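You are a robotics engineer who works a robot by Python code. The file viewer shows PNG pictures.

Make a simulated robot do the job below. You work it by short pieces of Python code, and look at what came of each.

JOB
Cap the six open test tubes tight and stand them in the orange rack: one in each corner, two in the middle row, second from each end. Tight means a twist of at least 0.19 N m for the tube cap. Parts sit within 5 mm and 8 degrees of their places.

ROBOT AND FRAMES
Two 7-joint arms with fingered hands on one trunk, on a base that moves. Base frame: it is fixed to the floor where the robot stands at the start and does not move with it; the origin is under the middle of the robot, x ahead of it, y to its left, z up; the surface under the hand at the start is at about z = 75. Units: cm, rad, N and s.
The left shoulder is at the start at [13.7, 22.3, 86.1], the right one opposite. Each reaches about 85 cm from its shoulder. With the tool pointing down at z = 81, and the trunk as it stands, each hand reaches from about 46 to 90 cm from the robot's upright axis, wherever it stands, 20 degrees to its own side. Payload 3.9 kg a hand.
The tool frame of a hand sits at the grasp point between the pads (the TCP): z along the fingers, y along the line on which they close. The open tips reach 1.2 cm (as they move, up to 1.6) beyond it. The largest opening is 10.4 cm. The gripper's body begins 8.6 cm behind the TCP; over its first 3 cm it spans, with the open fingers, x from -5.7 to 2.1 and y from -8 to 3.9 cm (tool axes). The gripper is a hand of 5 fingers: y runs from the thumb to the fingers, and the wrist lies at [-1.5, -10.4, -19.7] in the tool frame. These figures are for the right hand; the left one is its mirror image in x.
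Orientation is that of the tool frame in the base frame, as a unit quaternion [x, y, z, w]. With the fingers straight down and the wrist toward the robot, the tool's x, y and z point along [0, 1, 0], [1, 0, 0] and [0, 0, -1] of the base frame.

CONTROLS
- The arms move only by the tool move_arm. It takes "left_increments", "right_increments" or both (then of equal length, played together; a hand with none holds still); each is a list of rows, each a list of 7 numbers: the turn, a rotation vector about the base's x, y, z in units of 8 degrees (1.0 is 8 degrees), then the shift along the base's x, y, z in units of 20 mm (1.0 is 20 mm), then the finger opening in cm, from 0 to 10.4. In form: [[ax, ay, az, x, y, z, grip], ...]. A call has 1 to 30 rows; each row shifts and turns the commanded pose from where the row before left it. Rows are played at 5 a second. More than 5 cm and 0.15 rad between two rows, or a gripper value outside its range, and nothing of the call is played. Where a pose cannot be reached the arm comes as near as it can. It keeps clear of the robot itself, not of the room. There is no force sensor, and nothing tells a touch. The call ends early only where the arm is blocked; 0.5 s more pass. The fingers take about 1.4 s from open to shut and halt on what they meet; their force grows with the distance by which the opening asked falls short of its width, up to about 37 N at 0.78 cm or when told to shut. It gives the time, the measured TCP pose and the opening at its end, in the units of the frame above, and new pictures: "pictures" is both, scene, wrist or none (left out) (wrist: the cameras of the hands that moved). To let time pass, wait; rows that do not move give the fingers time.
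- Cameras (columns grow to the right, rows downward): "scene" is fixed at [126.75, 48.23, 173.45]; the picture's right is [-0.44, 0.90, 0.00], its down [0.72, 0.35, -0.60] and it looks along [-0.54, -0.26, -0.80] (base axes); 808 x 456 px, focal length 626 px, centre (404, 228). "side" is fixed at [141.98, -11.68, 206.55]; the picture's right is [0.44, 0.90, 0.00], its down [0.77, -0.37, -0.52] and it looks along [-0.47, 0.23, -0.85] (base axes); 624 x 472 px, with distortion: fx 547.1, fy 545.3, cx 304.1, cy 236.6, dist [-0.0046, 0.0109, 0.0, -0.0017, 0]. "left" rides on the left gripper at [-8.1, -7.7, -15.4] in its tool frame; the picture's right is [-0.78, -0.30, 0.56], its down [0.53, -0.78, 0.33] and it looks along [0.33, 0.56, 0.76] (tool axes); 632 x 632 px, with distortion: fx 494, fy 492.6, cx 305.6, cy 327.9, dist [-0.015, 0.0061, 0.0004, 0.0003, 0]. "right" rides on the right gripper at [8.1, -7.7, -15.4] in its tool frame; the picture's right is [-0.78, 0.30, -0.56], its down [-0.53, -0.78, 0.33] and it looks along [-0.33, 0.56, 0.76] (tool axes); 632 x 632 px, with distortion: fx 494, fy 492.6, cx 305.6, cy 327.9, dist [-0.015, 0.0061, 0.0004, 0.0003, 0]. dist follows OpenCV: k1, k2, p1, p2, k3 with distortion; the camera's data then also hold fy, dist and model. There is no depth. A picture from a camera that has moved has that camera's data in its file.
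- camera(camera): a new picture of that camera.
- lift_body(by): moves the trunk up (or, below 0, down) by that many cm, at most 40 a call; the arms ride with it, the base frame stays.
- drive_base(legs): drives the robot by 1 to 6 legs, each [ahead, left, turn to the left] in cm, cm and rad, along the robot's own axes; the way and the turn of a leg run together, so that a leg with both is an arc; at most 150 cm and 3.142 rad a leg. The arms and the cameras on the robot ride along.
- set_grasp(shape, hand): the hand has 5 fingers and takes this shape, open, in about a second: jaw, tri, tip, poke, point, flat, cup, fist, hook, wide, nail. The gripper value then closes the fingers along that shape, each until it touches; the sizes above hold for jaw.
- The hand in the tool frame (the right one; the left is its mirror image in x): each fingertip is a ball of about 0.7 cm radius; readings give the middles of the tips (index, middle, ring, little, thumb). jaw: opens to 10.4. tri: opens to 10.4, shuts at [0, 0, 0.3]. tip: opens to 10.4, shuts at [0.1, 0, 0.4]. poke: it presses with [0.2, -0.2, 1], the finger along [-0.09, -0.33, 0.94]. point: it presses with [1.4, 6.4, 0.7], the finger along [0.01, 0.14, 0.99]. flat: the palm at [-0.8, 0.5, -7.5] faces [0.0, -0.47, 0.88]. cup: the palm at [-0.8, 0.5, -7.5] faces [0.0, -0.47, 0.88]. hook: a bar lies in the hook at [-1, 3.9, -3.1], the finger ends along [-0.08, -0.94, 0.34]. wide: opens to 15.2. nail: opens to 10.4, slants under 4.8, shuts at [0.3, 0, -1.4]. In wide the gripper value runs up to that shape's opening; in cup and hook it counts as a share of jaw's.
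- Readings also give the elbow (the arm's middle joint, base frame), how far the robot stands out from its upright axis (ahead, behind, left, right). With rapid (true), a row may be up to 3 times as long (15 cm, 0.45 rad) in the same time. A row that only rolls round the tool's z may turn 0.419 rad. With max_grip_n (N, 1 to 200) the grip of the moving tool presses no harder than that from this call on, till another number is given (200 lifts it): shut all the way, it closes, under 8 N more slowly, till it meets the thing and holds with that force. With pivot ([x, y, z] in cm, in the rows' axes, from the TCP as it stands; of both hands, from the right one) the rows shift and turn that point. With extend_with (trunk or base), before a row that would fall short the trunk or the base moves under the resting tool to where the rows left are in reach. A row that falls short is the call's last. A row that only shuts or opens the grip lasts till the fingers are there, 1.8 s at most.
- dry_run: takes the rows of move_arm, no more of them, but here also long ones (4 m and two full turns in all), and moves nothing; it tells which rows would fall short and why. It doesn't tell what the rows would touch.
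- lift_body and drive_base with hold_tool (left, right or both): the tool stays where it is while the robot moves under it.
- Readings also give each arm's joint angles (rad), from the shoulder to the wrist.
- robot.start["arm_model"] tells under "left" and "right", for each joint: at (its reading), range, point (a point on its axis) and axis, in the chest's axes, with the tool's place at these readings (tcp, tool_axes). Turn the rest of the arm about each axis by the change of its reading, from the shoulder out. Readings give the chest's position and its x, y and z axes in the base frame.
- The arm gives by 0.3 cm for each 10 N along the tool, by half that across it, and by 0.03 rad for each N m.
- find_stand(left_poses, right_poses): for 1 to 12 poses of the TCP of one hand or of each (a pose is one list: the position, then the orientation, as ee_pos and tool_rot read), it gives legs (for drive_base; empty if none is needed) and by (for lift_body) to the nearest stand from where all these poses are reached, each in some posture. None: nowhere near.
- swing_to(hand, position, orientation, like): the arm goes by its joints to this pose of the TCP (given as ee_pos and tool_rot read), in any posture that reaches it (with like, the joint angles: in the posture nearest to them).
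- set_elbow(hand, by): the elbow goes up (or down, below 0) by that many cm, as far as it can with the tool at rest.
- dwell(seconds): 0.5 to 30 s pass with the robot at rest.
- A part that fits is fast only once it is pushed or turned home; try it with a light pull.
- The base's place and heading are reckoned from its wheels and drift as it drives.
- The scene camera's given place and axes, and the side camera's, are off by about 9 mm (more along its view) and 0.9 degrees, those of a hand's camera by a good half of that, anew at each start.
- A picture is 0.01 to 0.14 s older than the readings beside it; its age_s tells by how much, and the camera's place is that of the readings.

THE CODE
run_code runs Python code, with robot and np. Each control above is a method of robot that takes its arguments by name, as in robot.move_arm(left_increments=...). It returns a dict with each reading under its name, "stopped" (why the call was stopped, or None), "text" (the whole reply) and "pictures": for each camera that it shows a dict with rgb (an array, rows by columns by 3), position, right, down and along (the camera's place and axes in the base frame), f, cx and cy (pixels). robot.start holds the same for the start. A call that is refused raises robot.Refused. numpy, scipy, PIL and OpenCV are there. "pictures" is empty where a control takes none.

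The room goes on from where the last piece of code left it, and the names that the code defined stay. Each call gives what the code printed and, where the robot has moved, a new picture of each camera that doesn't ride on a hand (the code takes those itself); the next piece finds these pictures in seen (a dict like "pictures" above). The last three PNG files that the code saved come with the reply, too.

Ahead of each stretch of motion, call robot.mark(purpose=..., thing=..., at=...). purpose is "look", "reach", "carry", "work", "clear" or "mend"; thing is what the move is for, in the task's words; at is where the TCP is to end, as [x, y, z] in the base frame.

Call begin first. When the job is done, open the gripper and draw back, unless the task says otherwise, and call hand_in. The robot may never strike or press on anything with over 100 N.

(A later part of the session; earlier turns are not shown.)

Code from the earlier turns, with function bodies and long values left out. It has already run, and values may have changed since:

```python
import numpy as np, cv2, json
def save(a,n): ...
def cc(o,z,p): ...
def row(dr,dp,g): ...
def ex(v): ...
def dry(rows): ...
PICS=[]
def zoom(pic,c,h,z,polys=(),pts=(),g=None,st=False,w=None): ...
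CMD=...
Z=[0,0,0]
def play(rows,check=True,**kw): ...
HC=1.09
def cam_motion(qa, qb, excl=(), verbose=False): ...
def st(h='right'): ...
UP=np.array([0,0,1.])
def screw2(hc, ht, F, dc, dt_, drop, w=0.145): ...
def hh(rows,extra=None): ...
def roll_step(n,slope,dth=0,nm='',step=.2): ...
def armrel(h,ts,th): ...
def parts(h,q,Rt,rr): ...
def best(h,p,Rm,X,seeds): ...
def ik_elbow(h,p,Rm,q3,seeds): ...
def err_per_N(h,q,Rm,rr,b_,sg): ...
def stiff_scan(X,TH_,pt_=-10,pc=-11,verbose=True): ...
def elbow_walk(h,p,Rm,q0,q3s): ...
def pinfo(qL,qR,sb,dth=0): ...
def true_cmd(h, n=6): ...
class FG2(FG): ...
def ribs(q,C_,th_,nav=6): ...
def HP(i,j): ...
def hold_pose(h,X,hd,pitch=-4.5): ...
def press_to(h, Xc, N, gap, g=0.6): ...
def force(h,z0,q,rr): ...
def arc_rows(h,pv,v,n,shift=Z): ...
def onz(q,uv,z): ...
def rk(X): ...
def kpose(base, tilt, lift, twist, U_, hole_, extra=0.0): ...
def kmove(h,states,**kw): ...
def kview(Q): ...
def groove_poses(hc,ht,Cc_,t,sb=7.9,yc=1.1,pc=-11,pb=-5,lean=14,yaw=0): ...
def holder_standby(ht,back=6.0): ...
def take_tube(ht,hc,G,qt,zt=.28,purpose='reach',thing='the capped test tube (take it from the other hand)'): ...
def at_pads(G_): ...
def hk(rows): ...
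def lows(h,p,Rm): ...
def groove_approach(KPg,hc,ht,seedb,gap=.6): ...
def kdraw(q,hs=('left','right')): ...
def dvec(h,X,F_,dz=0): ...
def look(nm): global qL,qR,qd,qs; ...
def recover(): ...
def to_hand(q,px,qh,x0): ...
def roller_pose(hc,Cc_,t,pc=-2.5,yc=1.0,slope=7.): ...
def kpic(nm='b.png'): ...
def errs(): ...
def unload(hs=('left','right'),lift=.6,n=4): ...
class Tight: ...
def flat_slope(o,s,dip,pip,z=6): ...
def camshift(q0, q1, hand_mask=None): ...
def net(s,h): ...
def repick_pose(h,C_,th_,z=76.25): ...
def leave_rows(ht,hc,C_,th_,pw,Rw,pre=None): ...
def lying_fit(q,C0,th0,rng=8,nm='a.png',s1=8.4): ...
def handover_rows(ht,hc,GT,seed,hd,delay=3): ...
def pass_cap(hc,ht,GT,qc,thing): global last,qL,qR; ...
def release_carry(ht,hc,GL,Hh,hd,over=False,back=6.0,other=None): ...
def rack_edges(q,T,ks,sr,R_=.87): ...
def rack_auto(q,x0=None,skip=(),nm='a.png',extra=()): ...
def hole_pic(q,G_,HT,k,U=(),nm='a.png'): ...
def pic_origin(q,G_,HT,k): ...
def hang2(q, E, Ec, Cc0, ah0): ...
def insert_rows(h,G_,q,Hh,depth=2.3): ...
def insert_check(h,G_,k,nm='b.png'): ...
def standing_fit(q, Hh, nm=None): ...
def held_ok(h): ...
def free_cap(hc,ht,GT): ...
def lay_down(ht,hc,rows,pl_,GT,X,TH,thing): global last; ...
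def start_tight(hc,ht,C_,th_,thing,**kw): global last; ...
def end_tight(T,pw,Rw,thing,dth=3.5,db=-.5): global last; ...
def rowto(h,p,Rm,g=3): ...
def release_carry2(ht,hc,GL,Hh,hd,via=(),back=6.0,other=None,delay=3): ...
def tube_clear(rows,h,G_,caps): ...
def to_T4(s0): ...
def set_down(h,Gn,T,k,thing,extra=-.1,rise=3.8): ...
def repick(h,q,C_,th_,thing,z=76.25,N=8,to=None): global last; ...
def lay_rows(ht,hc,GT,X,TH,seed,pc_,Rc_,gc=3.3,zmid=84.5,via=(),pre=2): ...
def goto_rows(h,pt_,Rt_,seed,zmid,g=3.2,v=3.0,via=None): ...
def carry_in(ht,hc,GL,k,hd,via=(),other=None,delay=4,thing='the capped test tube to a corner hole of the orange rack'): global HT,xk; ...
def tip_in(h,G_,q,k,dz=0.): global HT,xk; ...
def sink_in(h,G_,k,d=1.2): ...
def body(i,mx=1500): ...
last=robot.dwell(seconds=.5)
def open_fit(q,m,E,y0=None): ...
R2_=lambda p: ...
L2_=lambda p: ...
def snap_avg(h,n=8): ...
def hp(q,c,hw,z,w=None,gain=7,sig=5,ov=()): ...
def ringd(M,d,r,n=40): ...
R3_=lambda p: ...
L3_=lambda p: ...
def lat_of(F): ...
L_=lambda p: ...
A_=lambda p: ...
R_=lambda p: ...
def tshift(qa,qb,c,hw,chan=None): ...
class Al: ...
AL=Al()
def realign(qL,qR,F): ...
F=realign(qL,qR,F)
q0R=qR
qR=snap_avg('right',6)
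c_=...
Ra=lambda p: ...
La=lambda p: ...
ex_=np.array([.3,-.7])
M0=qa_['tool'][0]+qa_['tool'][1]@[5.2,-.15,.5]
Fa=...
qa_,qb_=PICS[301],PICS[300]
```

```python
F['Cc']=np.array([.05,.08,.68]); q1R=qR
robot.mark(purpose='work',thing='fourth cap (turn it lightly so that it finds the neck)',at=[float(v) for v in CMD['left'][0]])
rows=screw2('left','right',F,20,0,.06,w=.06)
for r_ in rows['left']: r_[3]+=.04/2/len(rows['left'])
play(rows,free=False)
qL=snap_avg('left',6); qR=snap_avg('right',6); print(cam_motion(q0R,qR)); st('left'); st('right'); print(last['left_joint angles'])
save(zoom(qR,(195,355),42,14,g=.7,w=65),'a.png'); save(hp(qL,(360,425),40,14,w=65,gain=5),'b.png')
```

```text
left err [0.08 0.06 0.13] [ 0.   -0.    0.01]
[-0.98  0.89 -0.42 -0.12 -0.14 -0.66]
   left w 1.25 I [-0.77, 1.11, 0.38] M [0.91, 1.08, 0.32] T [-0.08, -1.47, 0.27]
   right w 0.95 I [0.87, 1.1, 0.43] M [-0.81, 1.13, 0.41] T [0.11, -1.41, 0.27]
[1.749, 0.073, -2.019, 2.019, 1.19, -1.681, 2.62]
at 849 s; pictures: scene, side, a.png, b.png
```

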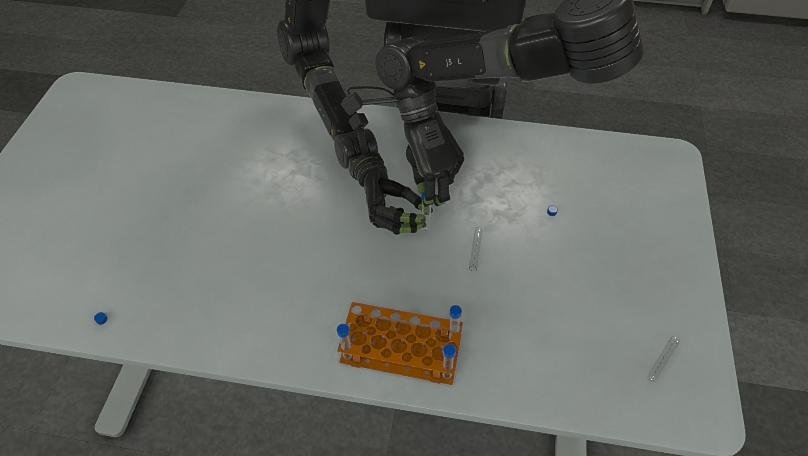

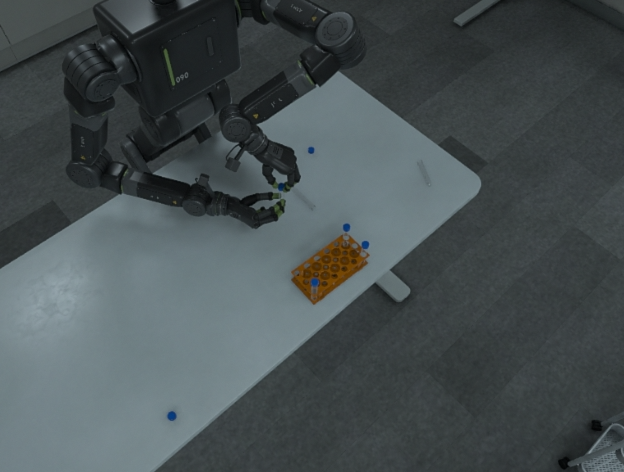

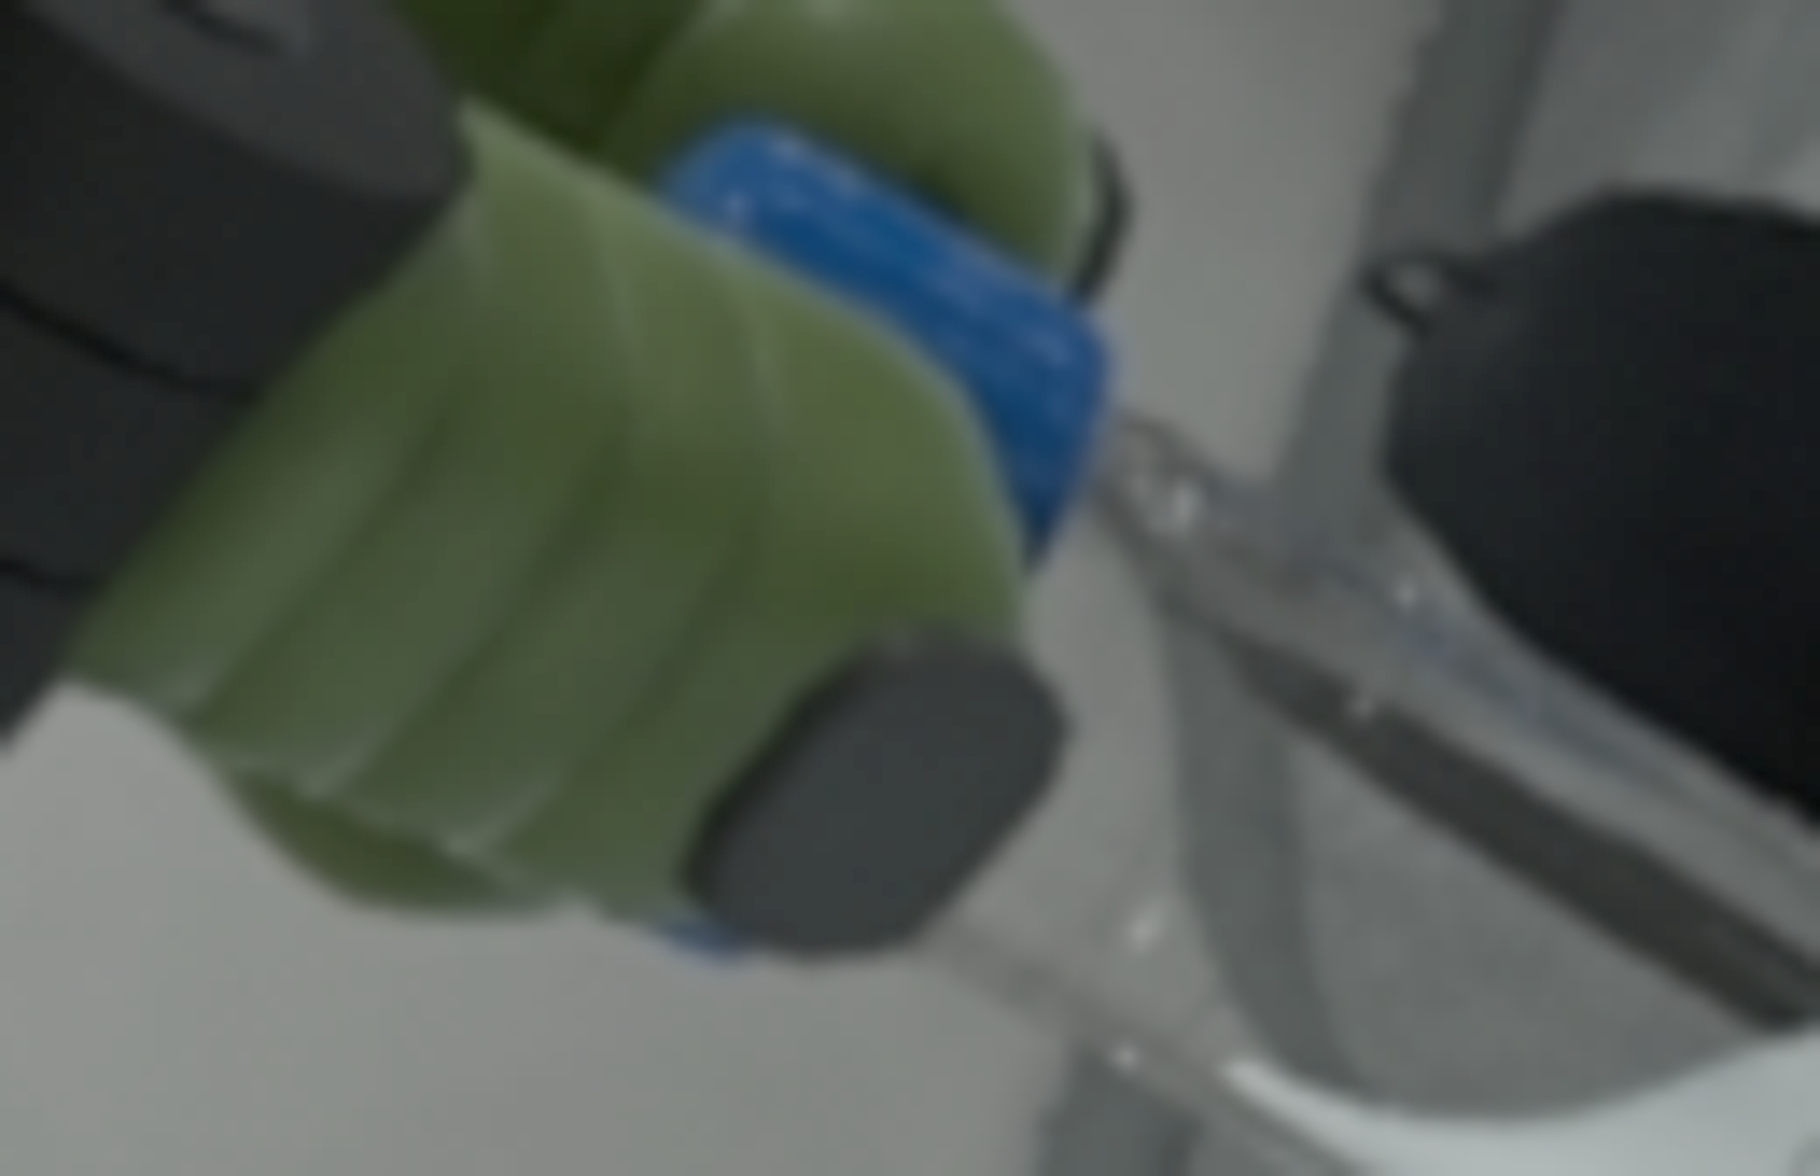

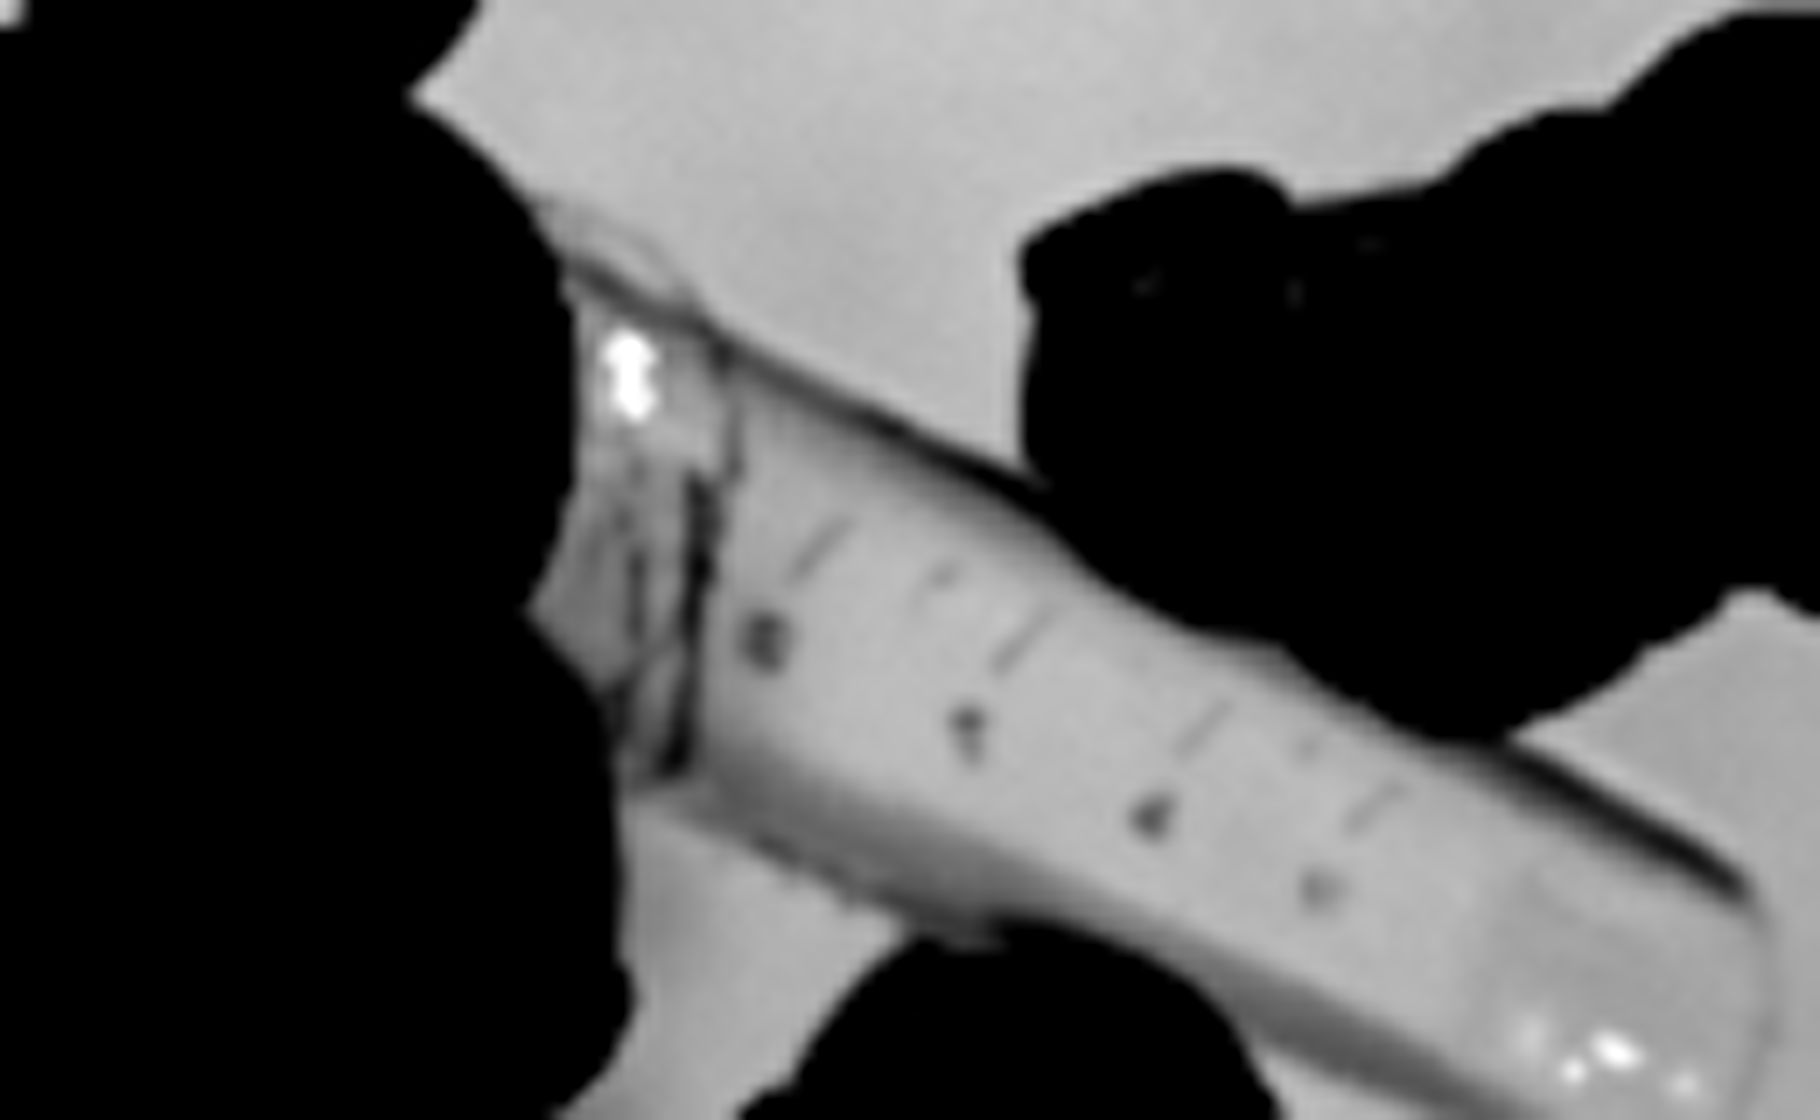

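```python
mt7=AL.mt+np.array([3.76,-1.8]); Et7=[e+np.array([3.76,-1.8])*.6 for e in AL.Et]
Bt7=[R3_(p) for p in[(760,118),(1108,340),(850,165),(1000,262),(1085,470),(1035,575),(700,146),(660,190),(720,963),(660,935)]]
Kc7=[L3_(p) for p in[(540,205),(600,222),(660,262),(705,315),(730,380),(735,460),(722,530)]]
Ec7=[L3_(p) for p in[(765,352),(885,410),(1005,468),(1565,766),(1725,860),(755,853),(845,901),(1295,1072),(1400,1116)]]
F7=pair4(qR,qL,mt7,Et7,Ec7,M0=F['M'],d0=F['d'],dprior=.04,Cc0=F['Cc'],cprior=.1,Bt=Bt7,aprior=.08,Mp=(.15,.15,.15),r0=.73,rs=.01,Kc=Kc7,ks=(1.09,.81))
save(np.hstack([hp(qR,(200,355),38,12,w=40,gain=4),hp(q0R,(200,355),38,12,w=40,gain=4)]),'b.png')
```

```text
mouth [63.9  21.95 91.49] d [0.04 0.03 1.  ] | in hand [5.01 0.01 0.85] [1.   0.03 0.05] 
cap [63.79 21.89 92.07] a [-0.   -0.01  1.  ] [0.02 0.04] | in hand [0.06 0.12 0.62] [ 0.  0. -1.] 
offset [-0.07 -0.22  0.02 -0.   -0.    0.    0.1  -0.17  0.73  1.09  0.81] rel sd [0.02 0.04 0.03] cost 17.7/95
rim gap 0.03 lateral [-0.11 -0.06  0.01] tilt deg 3.6
at 849 s; pictures: a.png, b.png
```

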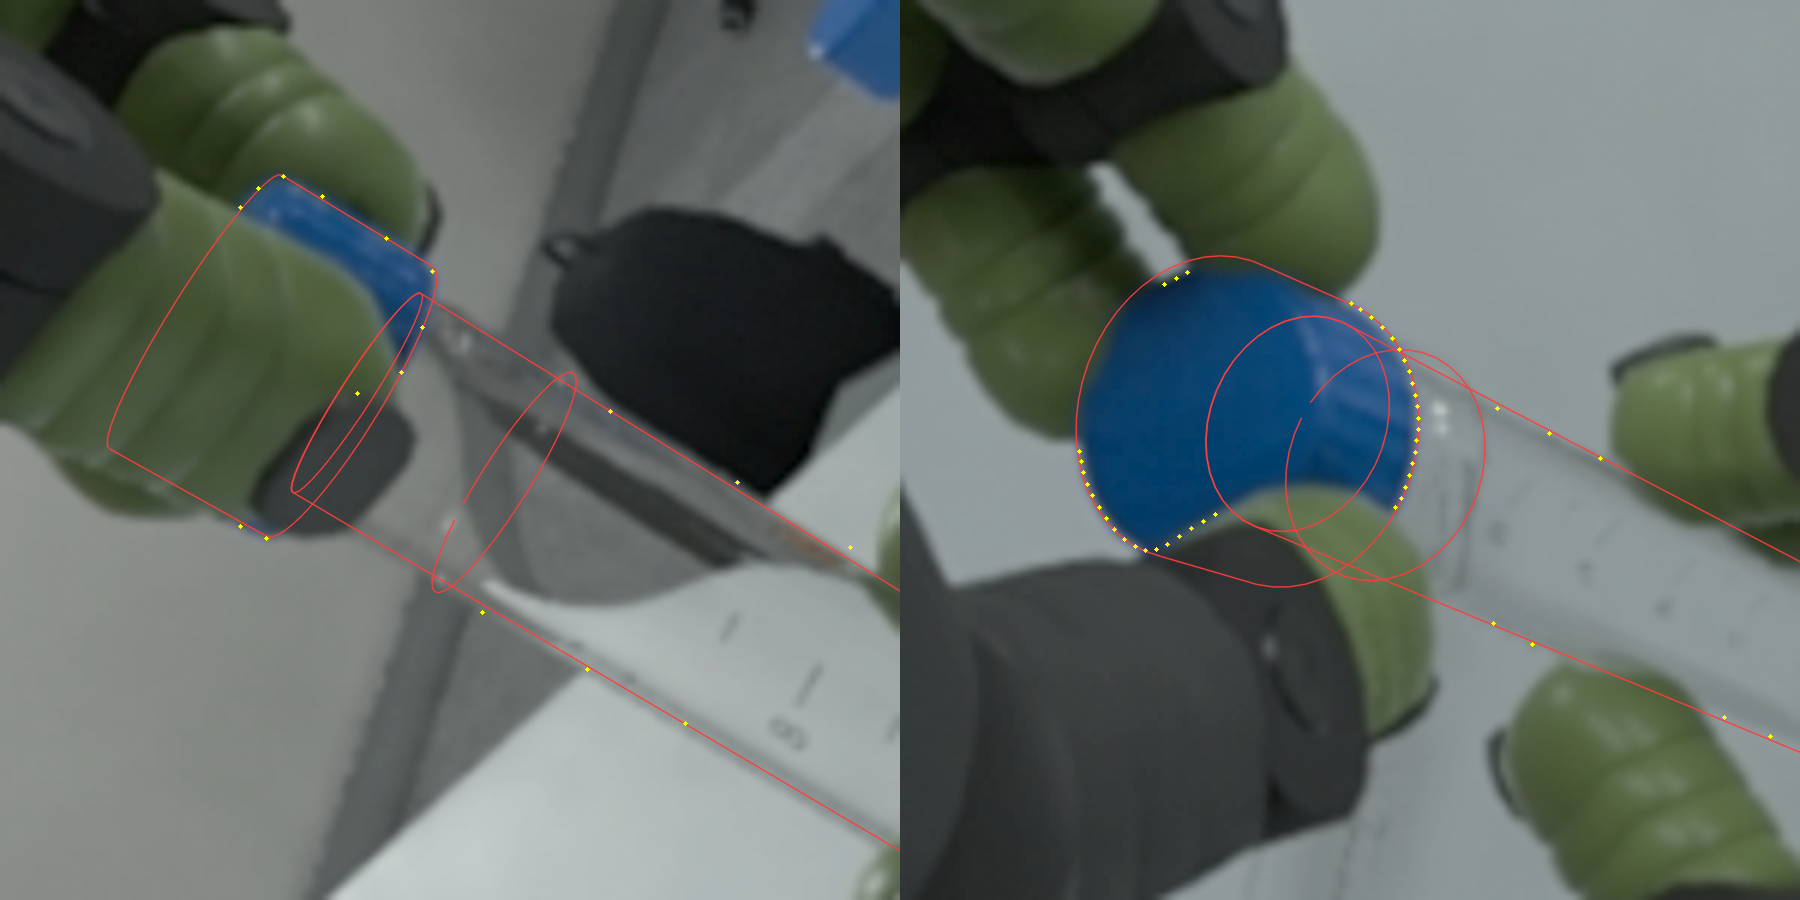

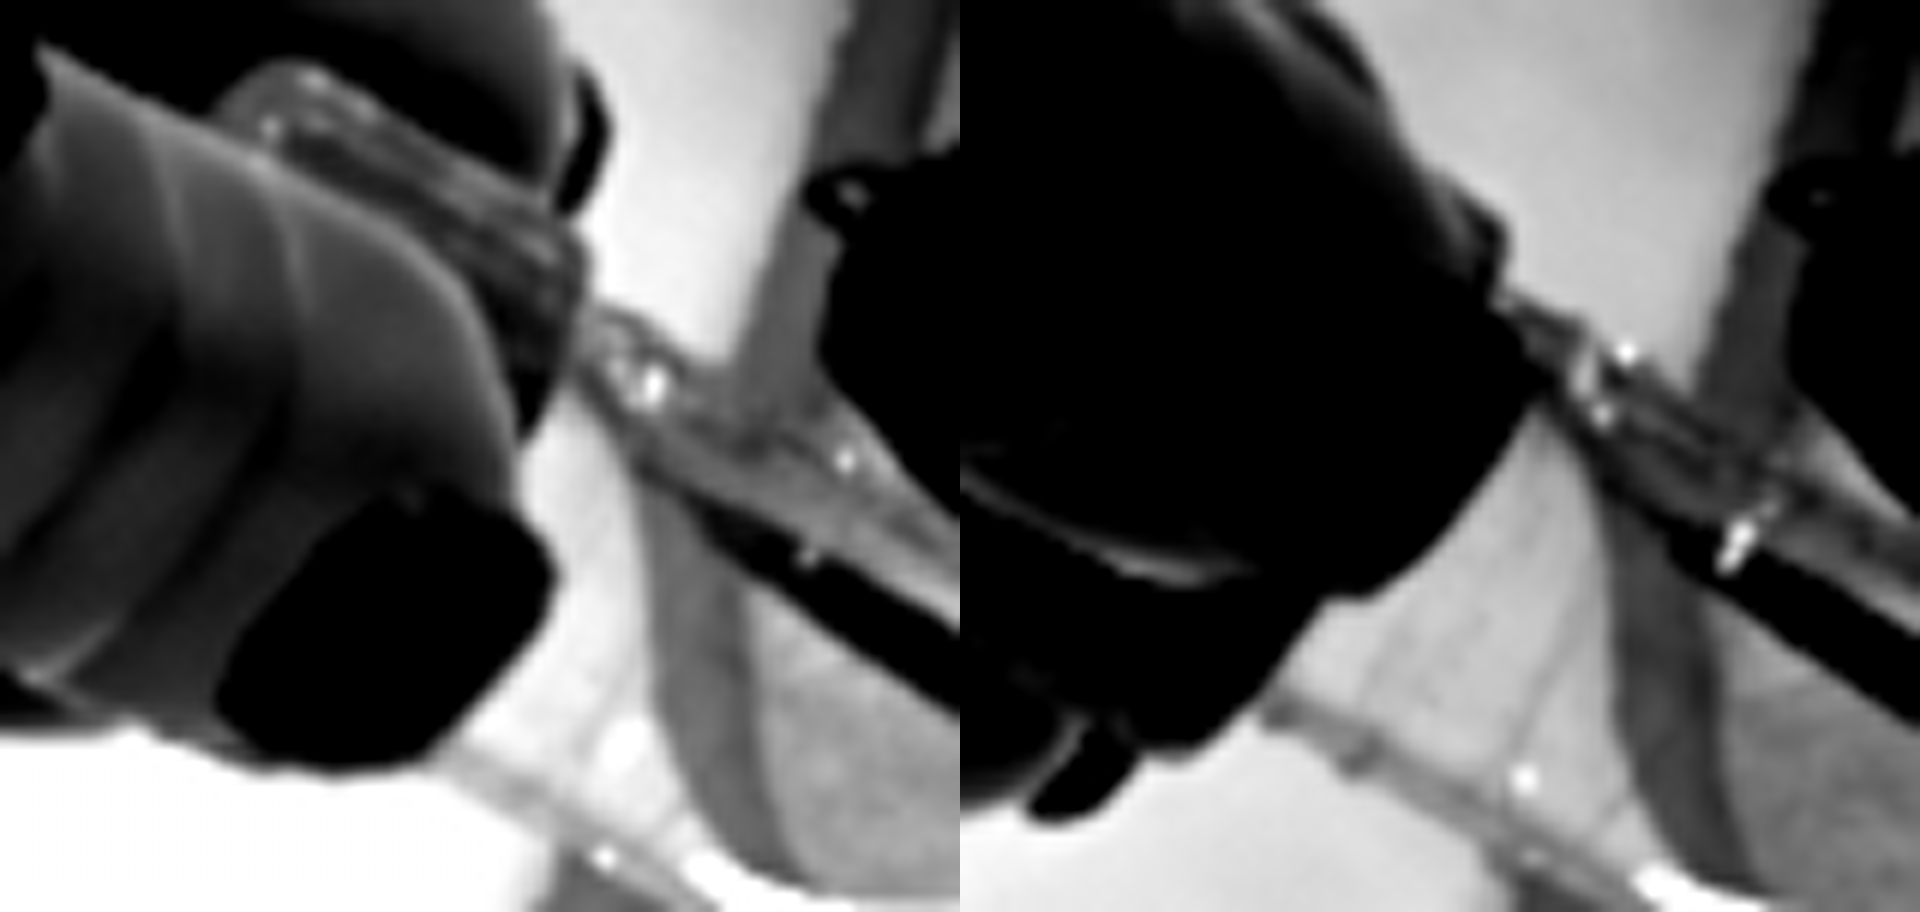

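```python
uu=np.array([.88,-.48,0]); uu/=np.linalg.norm(uu)
def pivot_rows(h,piv_t,segs):
    # segs: (rotation vector, shift of the pivot) per row; the pivot is given in the tool frame
    p,Rm=CMD[h]; o=[]
    for v,d in segs:
        R2=ex(np.array(v,float))@Rm; o.append(row(v,np.array(d)+(Rm-R2)@piv_t,0)); Rm=R2
    return {h:o}
RIM=np.array([.05,.08,.68+HC/2]); tv=np.cross(UP,uu)*np.radians(11)
rows=pivot_rows('left',RIM,[(Z,UP*.3),(tv*.1,UP*.35),(tv*.3,UP*.15+uu*.06),(tv*.35,UP*.05+uu*.06),(tv*.25,uu*.05),(Z,-UP*.1)])
print(dry(rows),hh(rows))
robot.mark(purpose='mend',thing='fourth cap: lift it off the rim and tip it to hook it over the neck',at=[float(v) for v in CMD['left'][0]+UP*.75])
play(rows,free=False)
qL=snap_avg('left',8); qR=snap_avg('right',8); st('left'); st('right'); print(last['left_joint angles'])
save(zoom(qR,(195,355),42,14,g=.7,w=65),'a.png'); save(hp(qL,(360,425),40,14,w=65,gain=5),'b.png')
```

```text
every row is in reach [3.5 3.7 4.1 4.1 4.  4.  3.9]
   left err [-0.14  0.06 -0.03] [ 0.    0.   -0.01]
   left w 1.25 I [-0.77, 1.11, 0.38] M [0.94, 1.18, 0.34] T [0.0, -1.52, 0.21]
   right w 0.95 I [0.87, 1.1, 0.43] M [-0.81, 1.13, 0.41] T [0.11, -1.41, 0.27]
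[1.773, 0.017, -1.993, 1.871, 1.374, -1.717, 2.407]
at 850 s; pictures: scene, side, a.png, b.png
```

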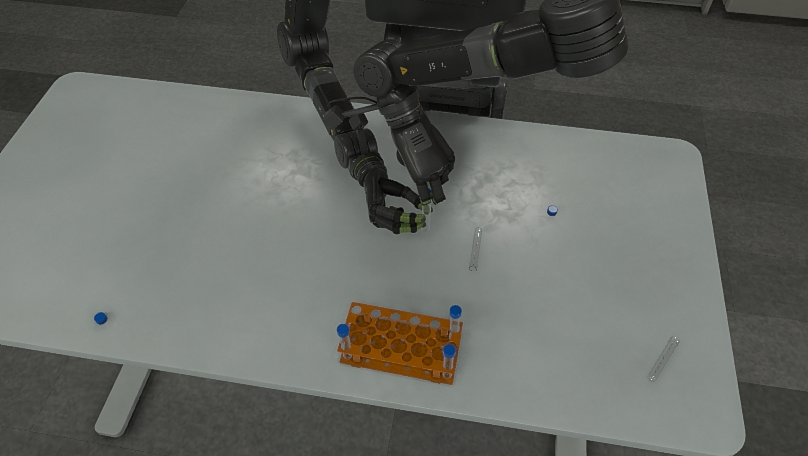

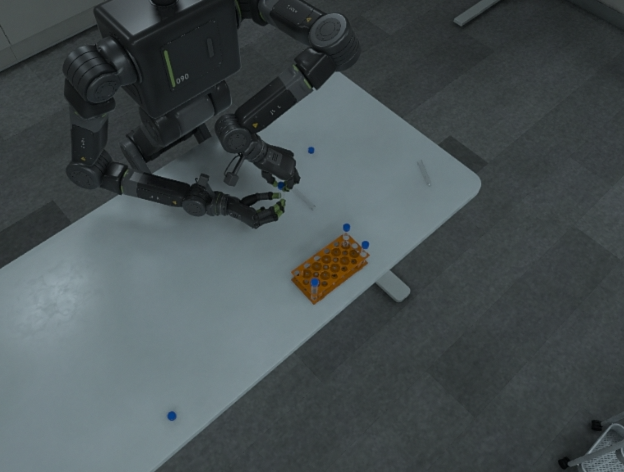

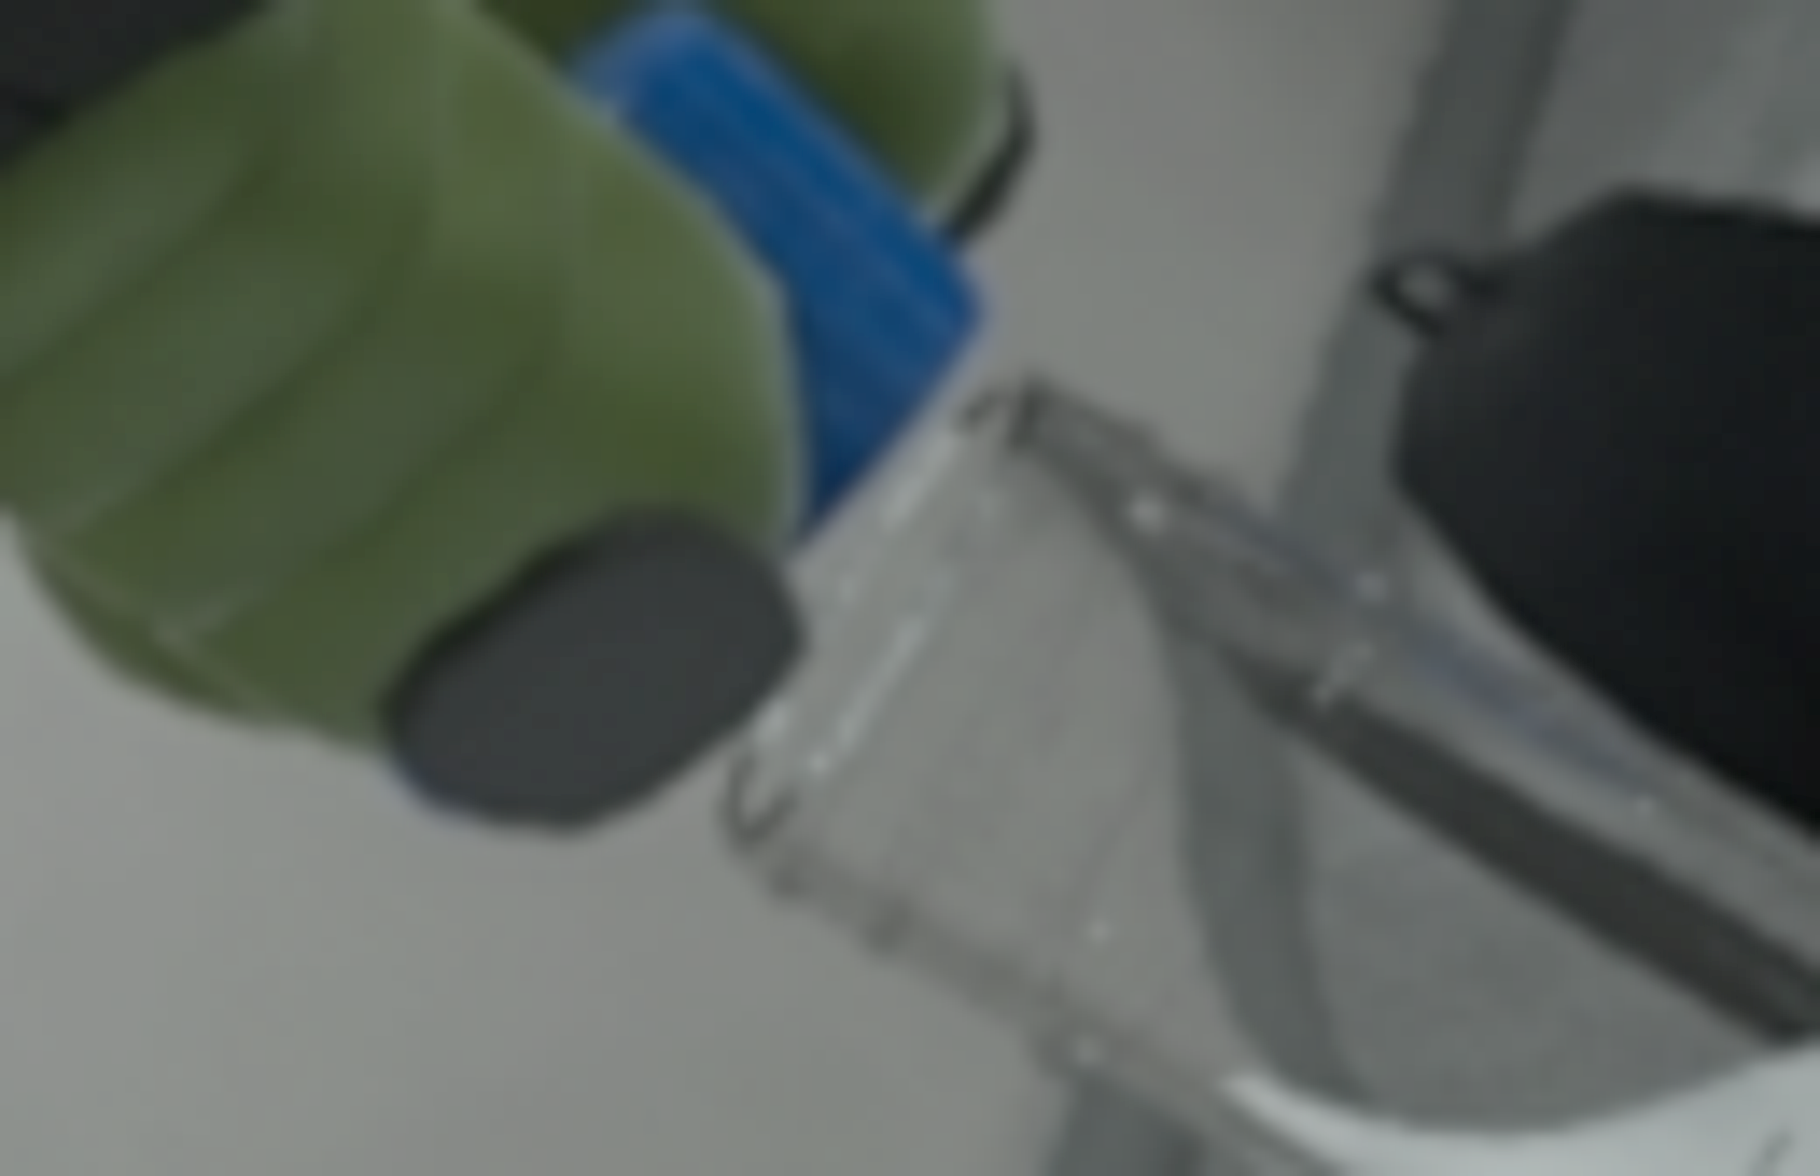

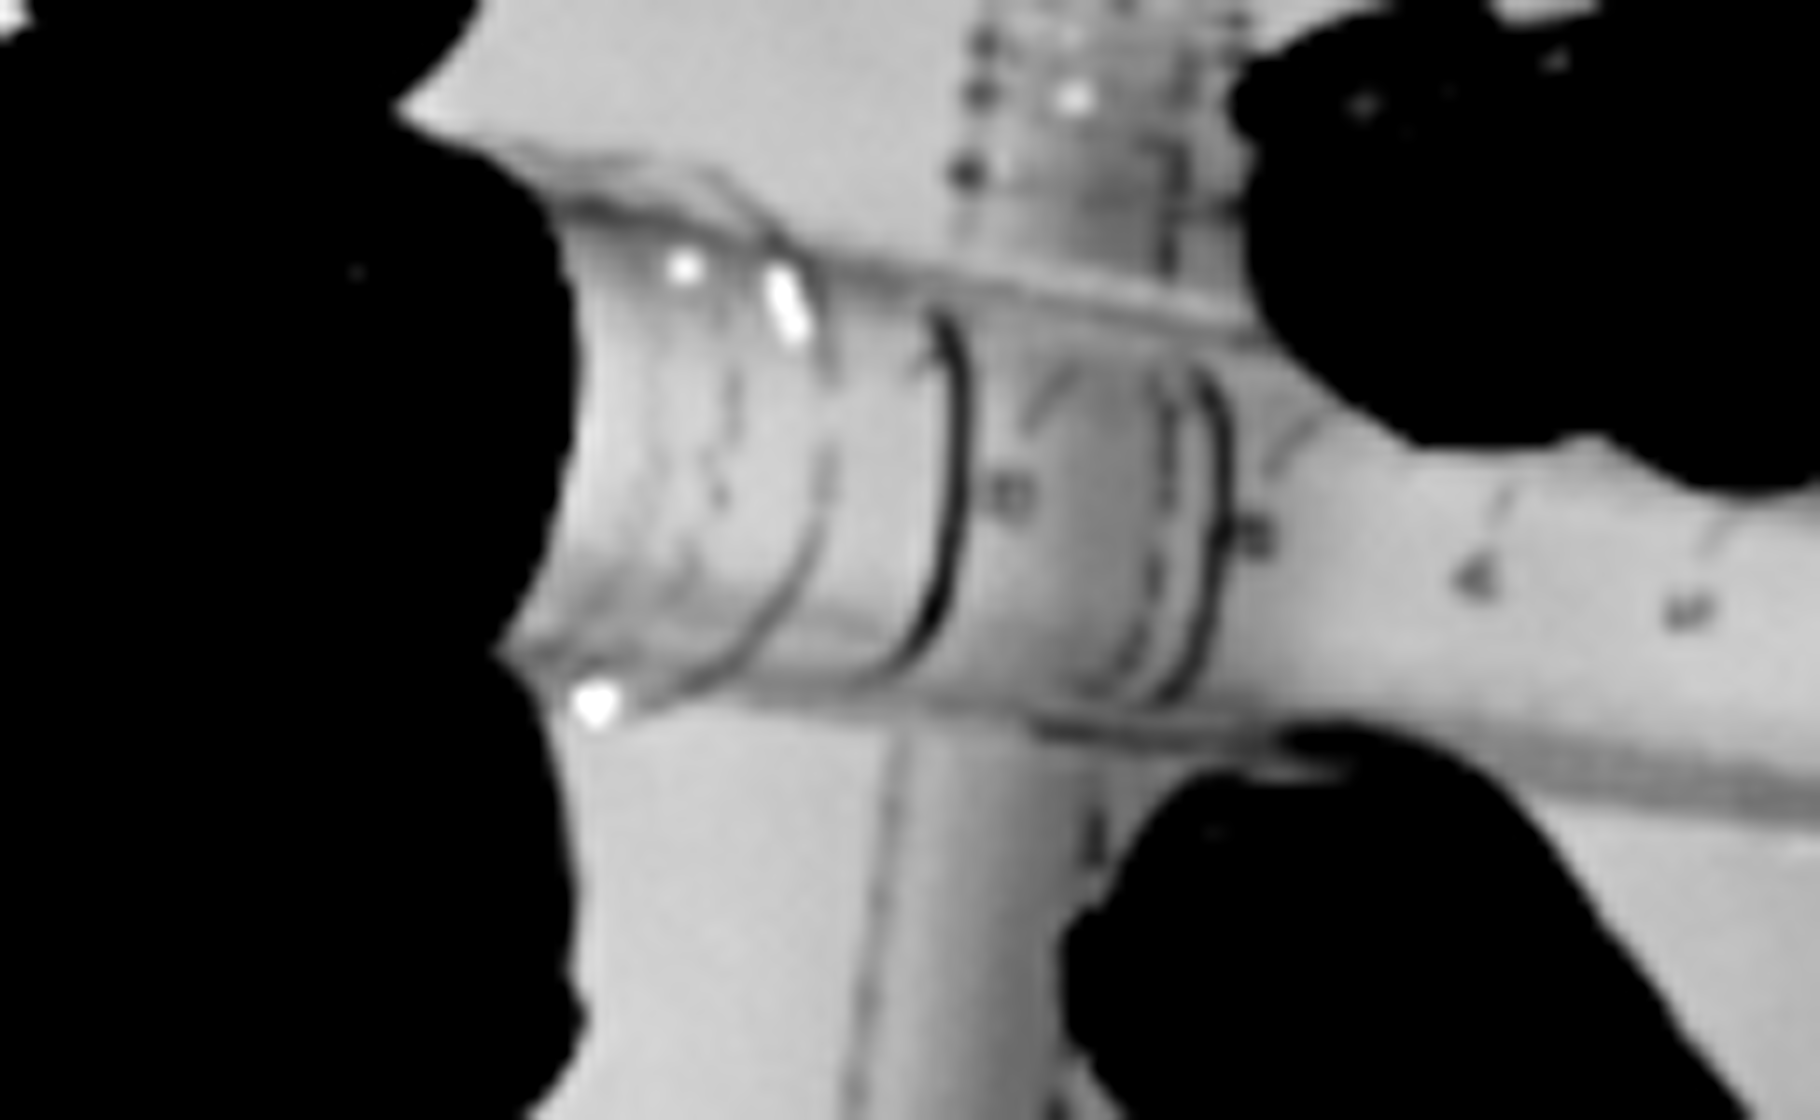

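```python
mt8=R3_((883,616)); Et8=[R3_(p) for p in[(1250,505),(1480,637),(950,972),(1150,1087),(1280,1162)]]
Bt8=[R3_(p) for p in[(985,305),(680,-3),(770,85),(880,195),(930,395),(860,480),(800,545),(620,35),(570,75),(405,795),(470,822)]]
Kc8=[L3_(p) for p in[(640,155),(710,178),(775,238),(820,310),(830,400),(822,510),(790,595),(735,670),(670,705)]]
Ec8=[L3_(p) for p in[(850,255),(1000,280),(1200,315),(800,712),(1000,735),(1200,755),(1600,805),(1800,830)]]
F8=pair4(qR,qL,mt8,Et8,Ec8,M0=F['M'],d0=F['d'],dprior=.04,Cc0=F['Cc'],cprior=.1,Bt=Bt8,aprior=.06,Mp=(.15,.15,.15),r0=.73,rs=.01,Kc=Kc8,ks=(1.09,.81))
vv=np.cross(UP,uu); l_,g_=lat_of(F8); print('u',l_@uu,'v',l_@vv,'gap',g_,'rel tilt u,v',(F8['a']-F8['d'])@uu,(F8['a']-F8['d'])@vv)
```

```text
mouth [63.88 21.95 91.74] d [0.02 0.02 1.  ] | in hand [ 5.14 -0.04  0.86] [1.   0.01 0.04] 
cap [63.87 21.79 92.74] a [ 0.2  -0.09  0.98] [0.02 0.03] | in hand [0.09 0.11 0.64] [-0.01  0.03 -1.  ] 
offset [ 0.   -0.19 -0.02 -0.   -0.   -0.    0.   -0.22  0.73  1.09  0.81] rel sd [0.02 0.03 0.03] cost 15.0/97
rim gap 0.46 lateral [-0.13 -0.11  0.01] tilt deg 12.1
u -0.06044819343593649 v -0.16284778873542 gap 0.4550627809255532 rel tilt u,v 0.20871961721161925 -0.01271223414920975
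at 850 s; pictures: a.png
```

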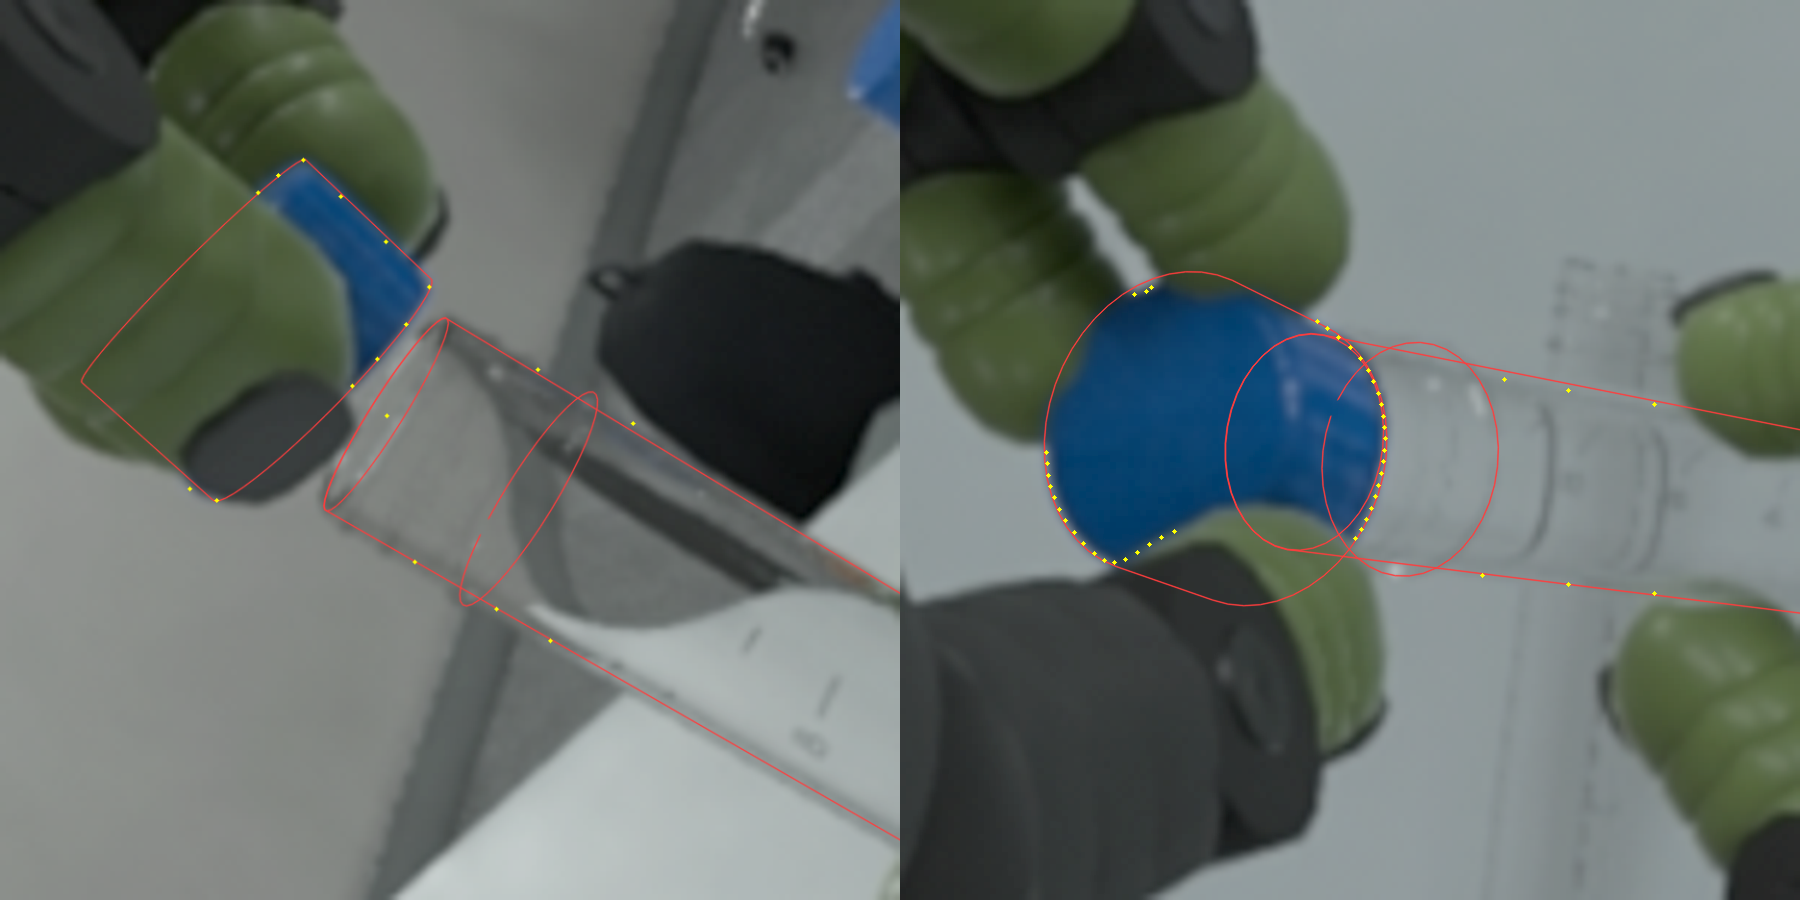

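```python
dl=uu*.28+vv*.17; q0R=qR
robot.mark(purpose='carry',thing='fourth cap: hook its low side over the neck',at=[float(v) for v in CMD['left'][0]+dl-UP*.58])
play({'left':[row(Z,dl*.6-UP*.08,0),row(Z,dl*.4-UP*.1,0),row(Z,-UP*.14,0),row(Z,-UP*.14,0),row(Z,-UP*.12,0)]},free=False)
qL=snap_avg('left',8); qR=snap_avg('right',8); print(cam_motion(q0R,qR)); st('left'); st('right')
save(zoom(qR,(195,355),42,14,g=.7,w=65),'a.png'); save(hp(qL,(360,425),40,14,w=65,gain=5),'b.png')
```

```text
left err [-0.12  0.14 -0.02] [ 0.  0. -0.]
[-0.18  0.02  0.04 -0.03  0.01 -0.01]
   left w 1.25 I [-0.77, 1.11, 0.38] M [0.94, 1.18, 0.34] T [0.0, -1.52, 0.21]
   right w 0.95 I [0.87, 1.1, 0.43] M [-0.88, 1.09, 0.39] T [-0.02, -1.4, 0.32]
at 851 s; pictures: scene, side, a.png, b.png
```

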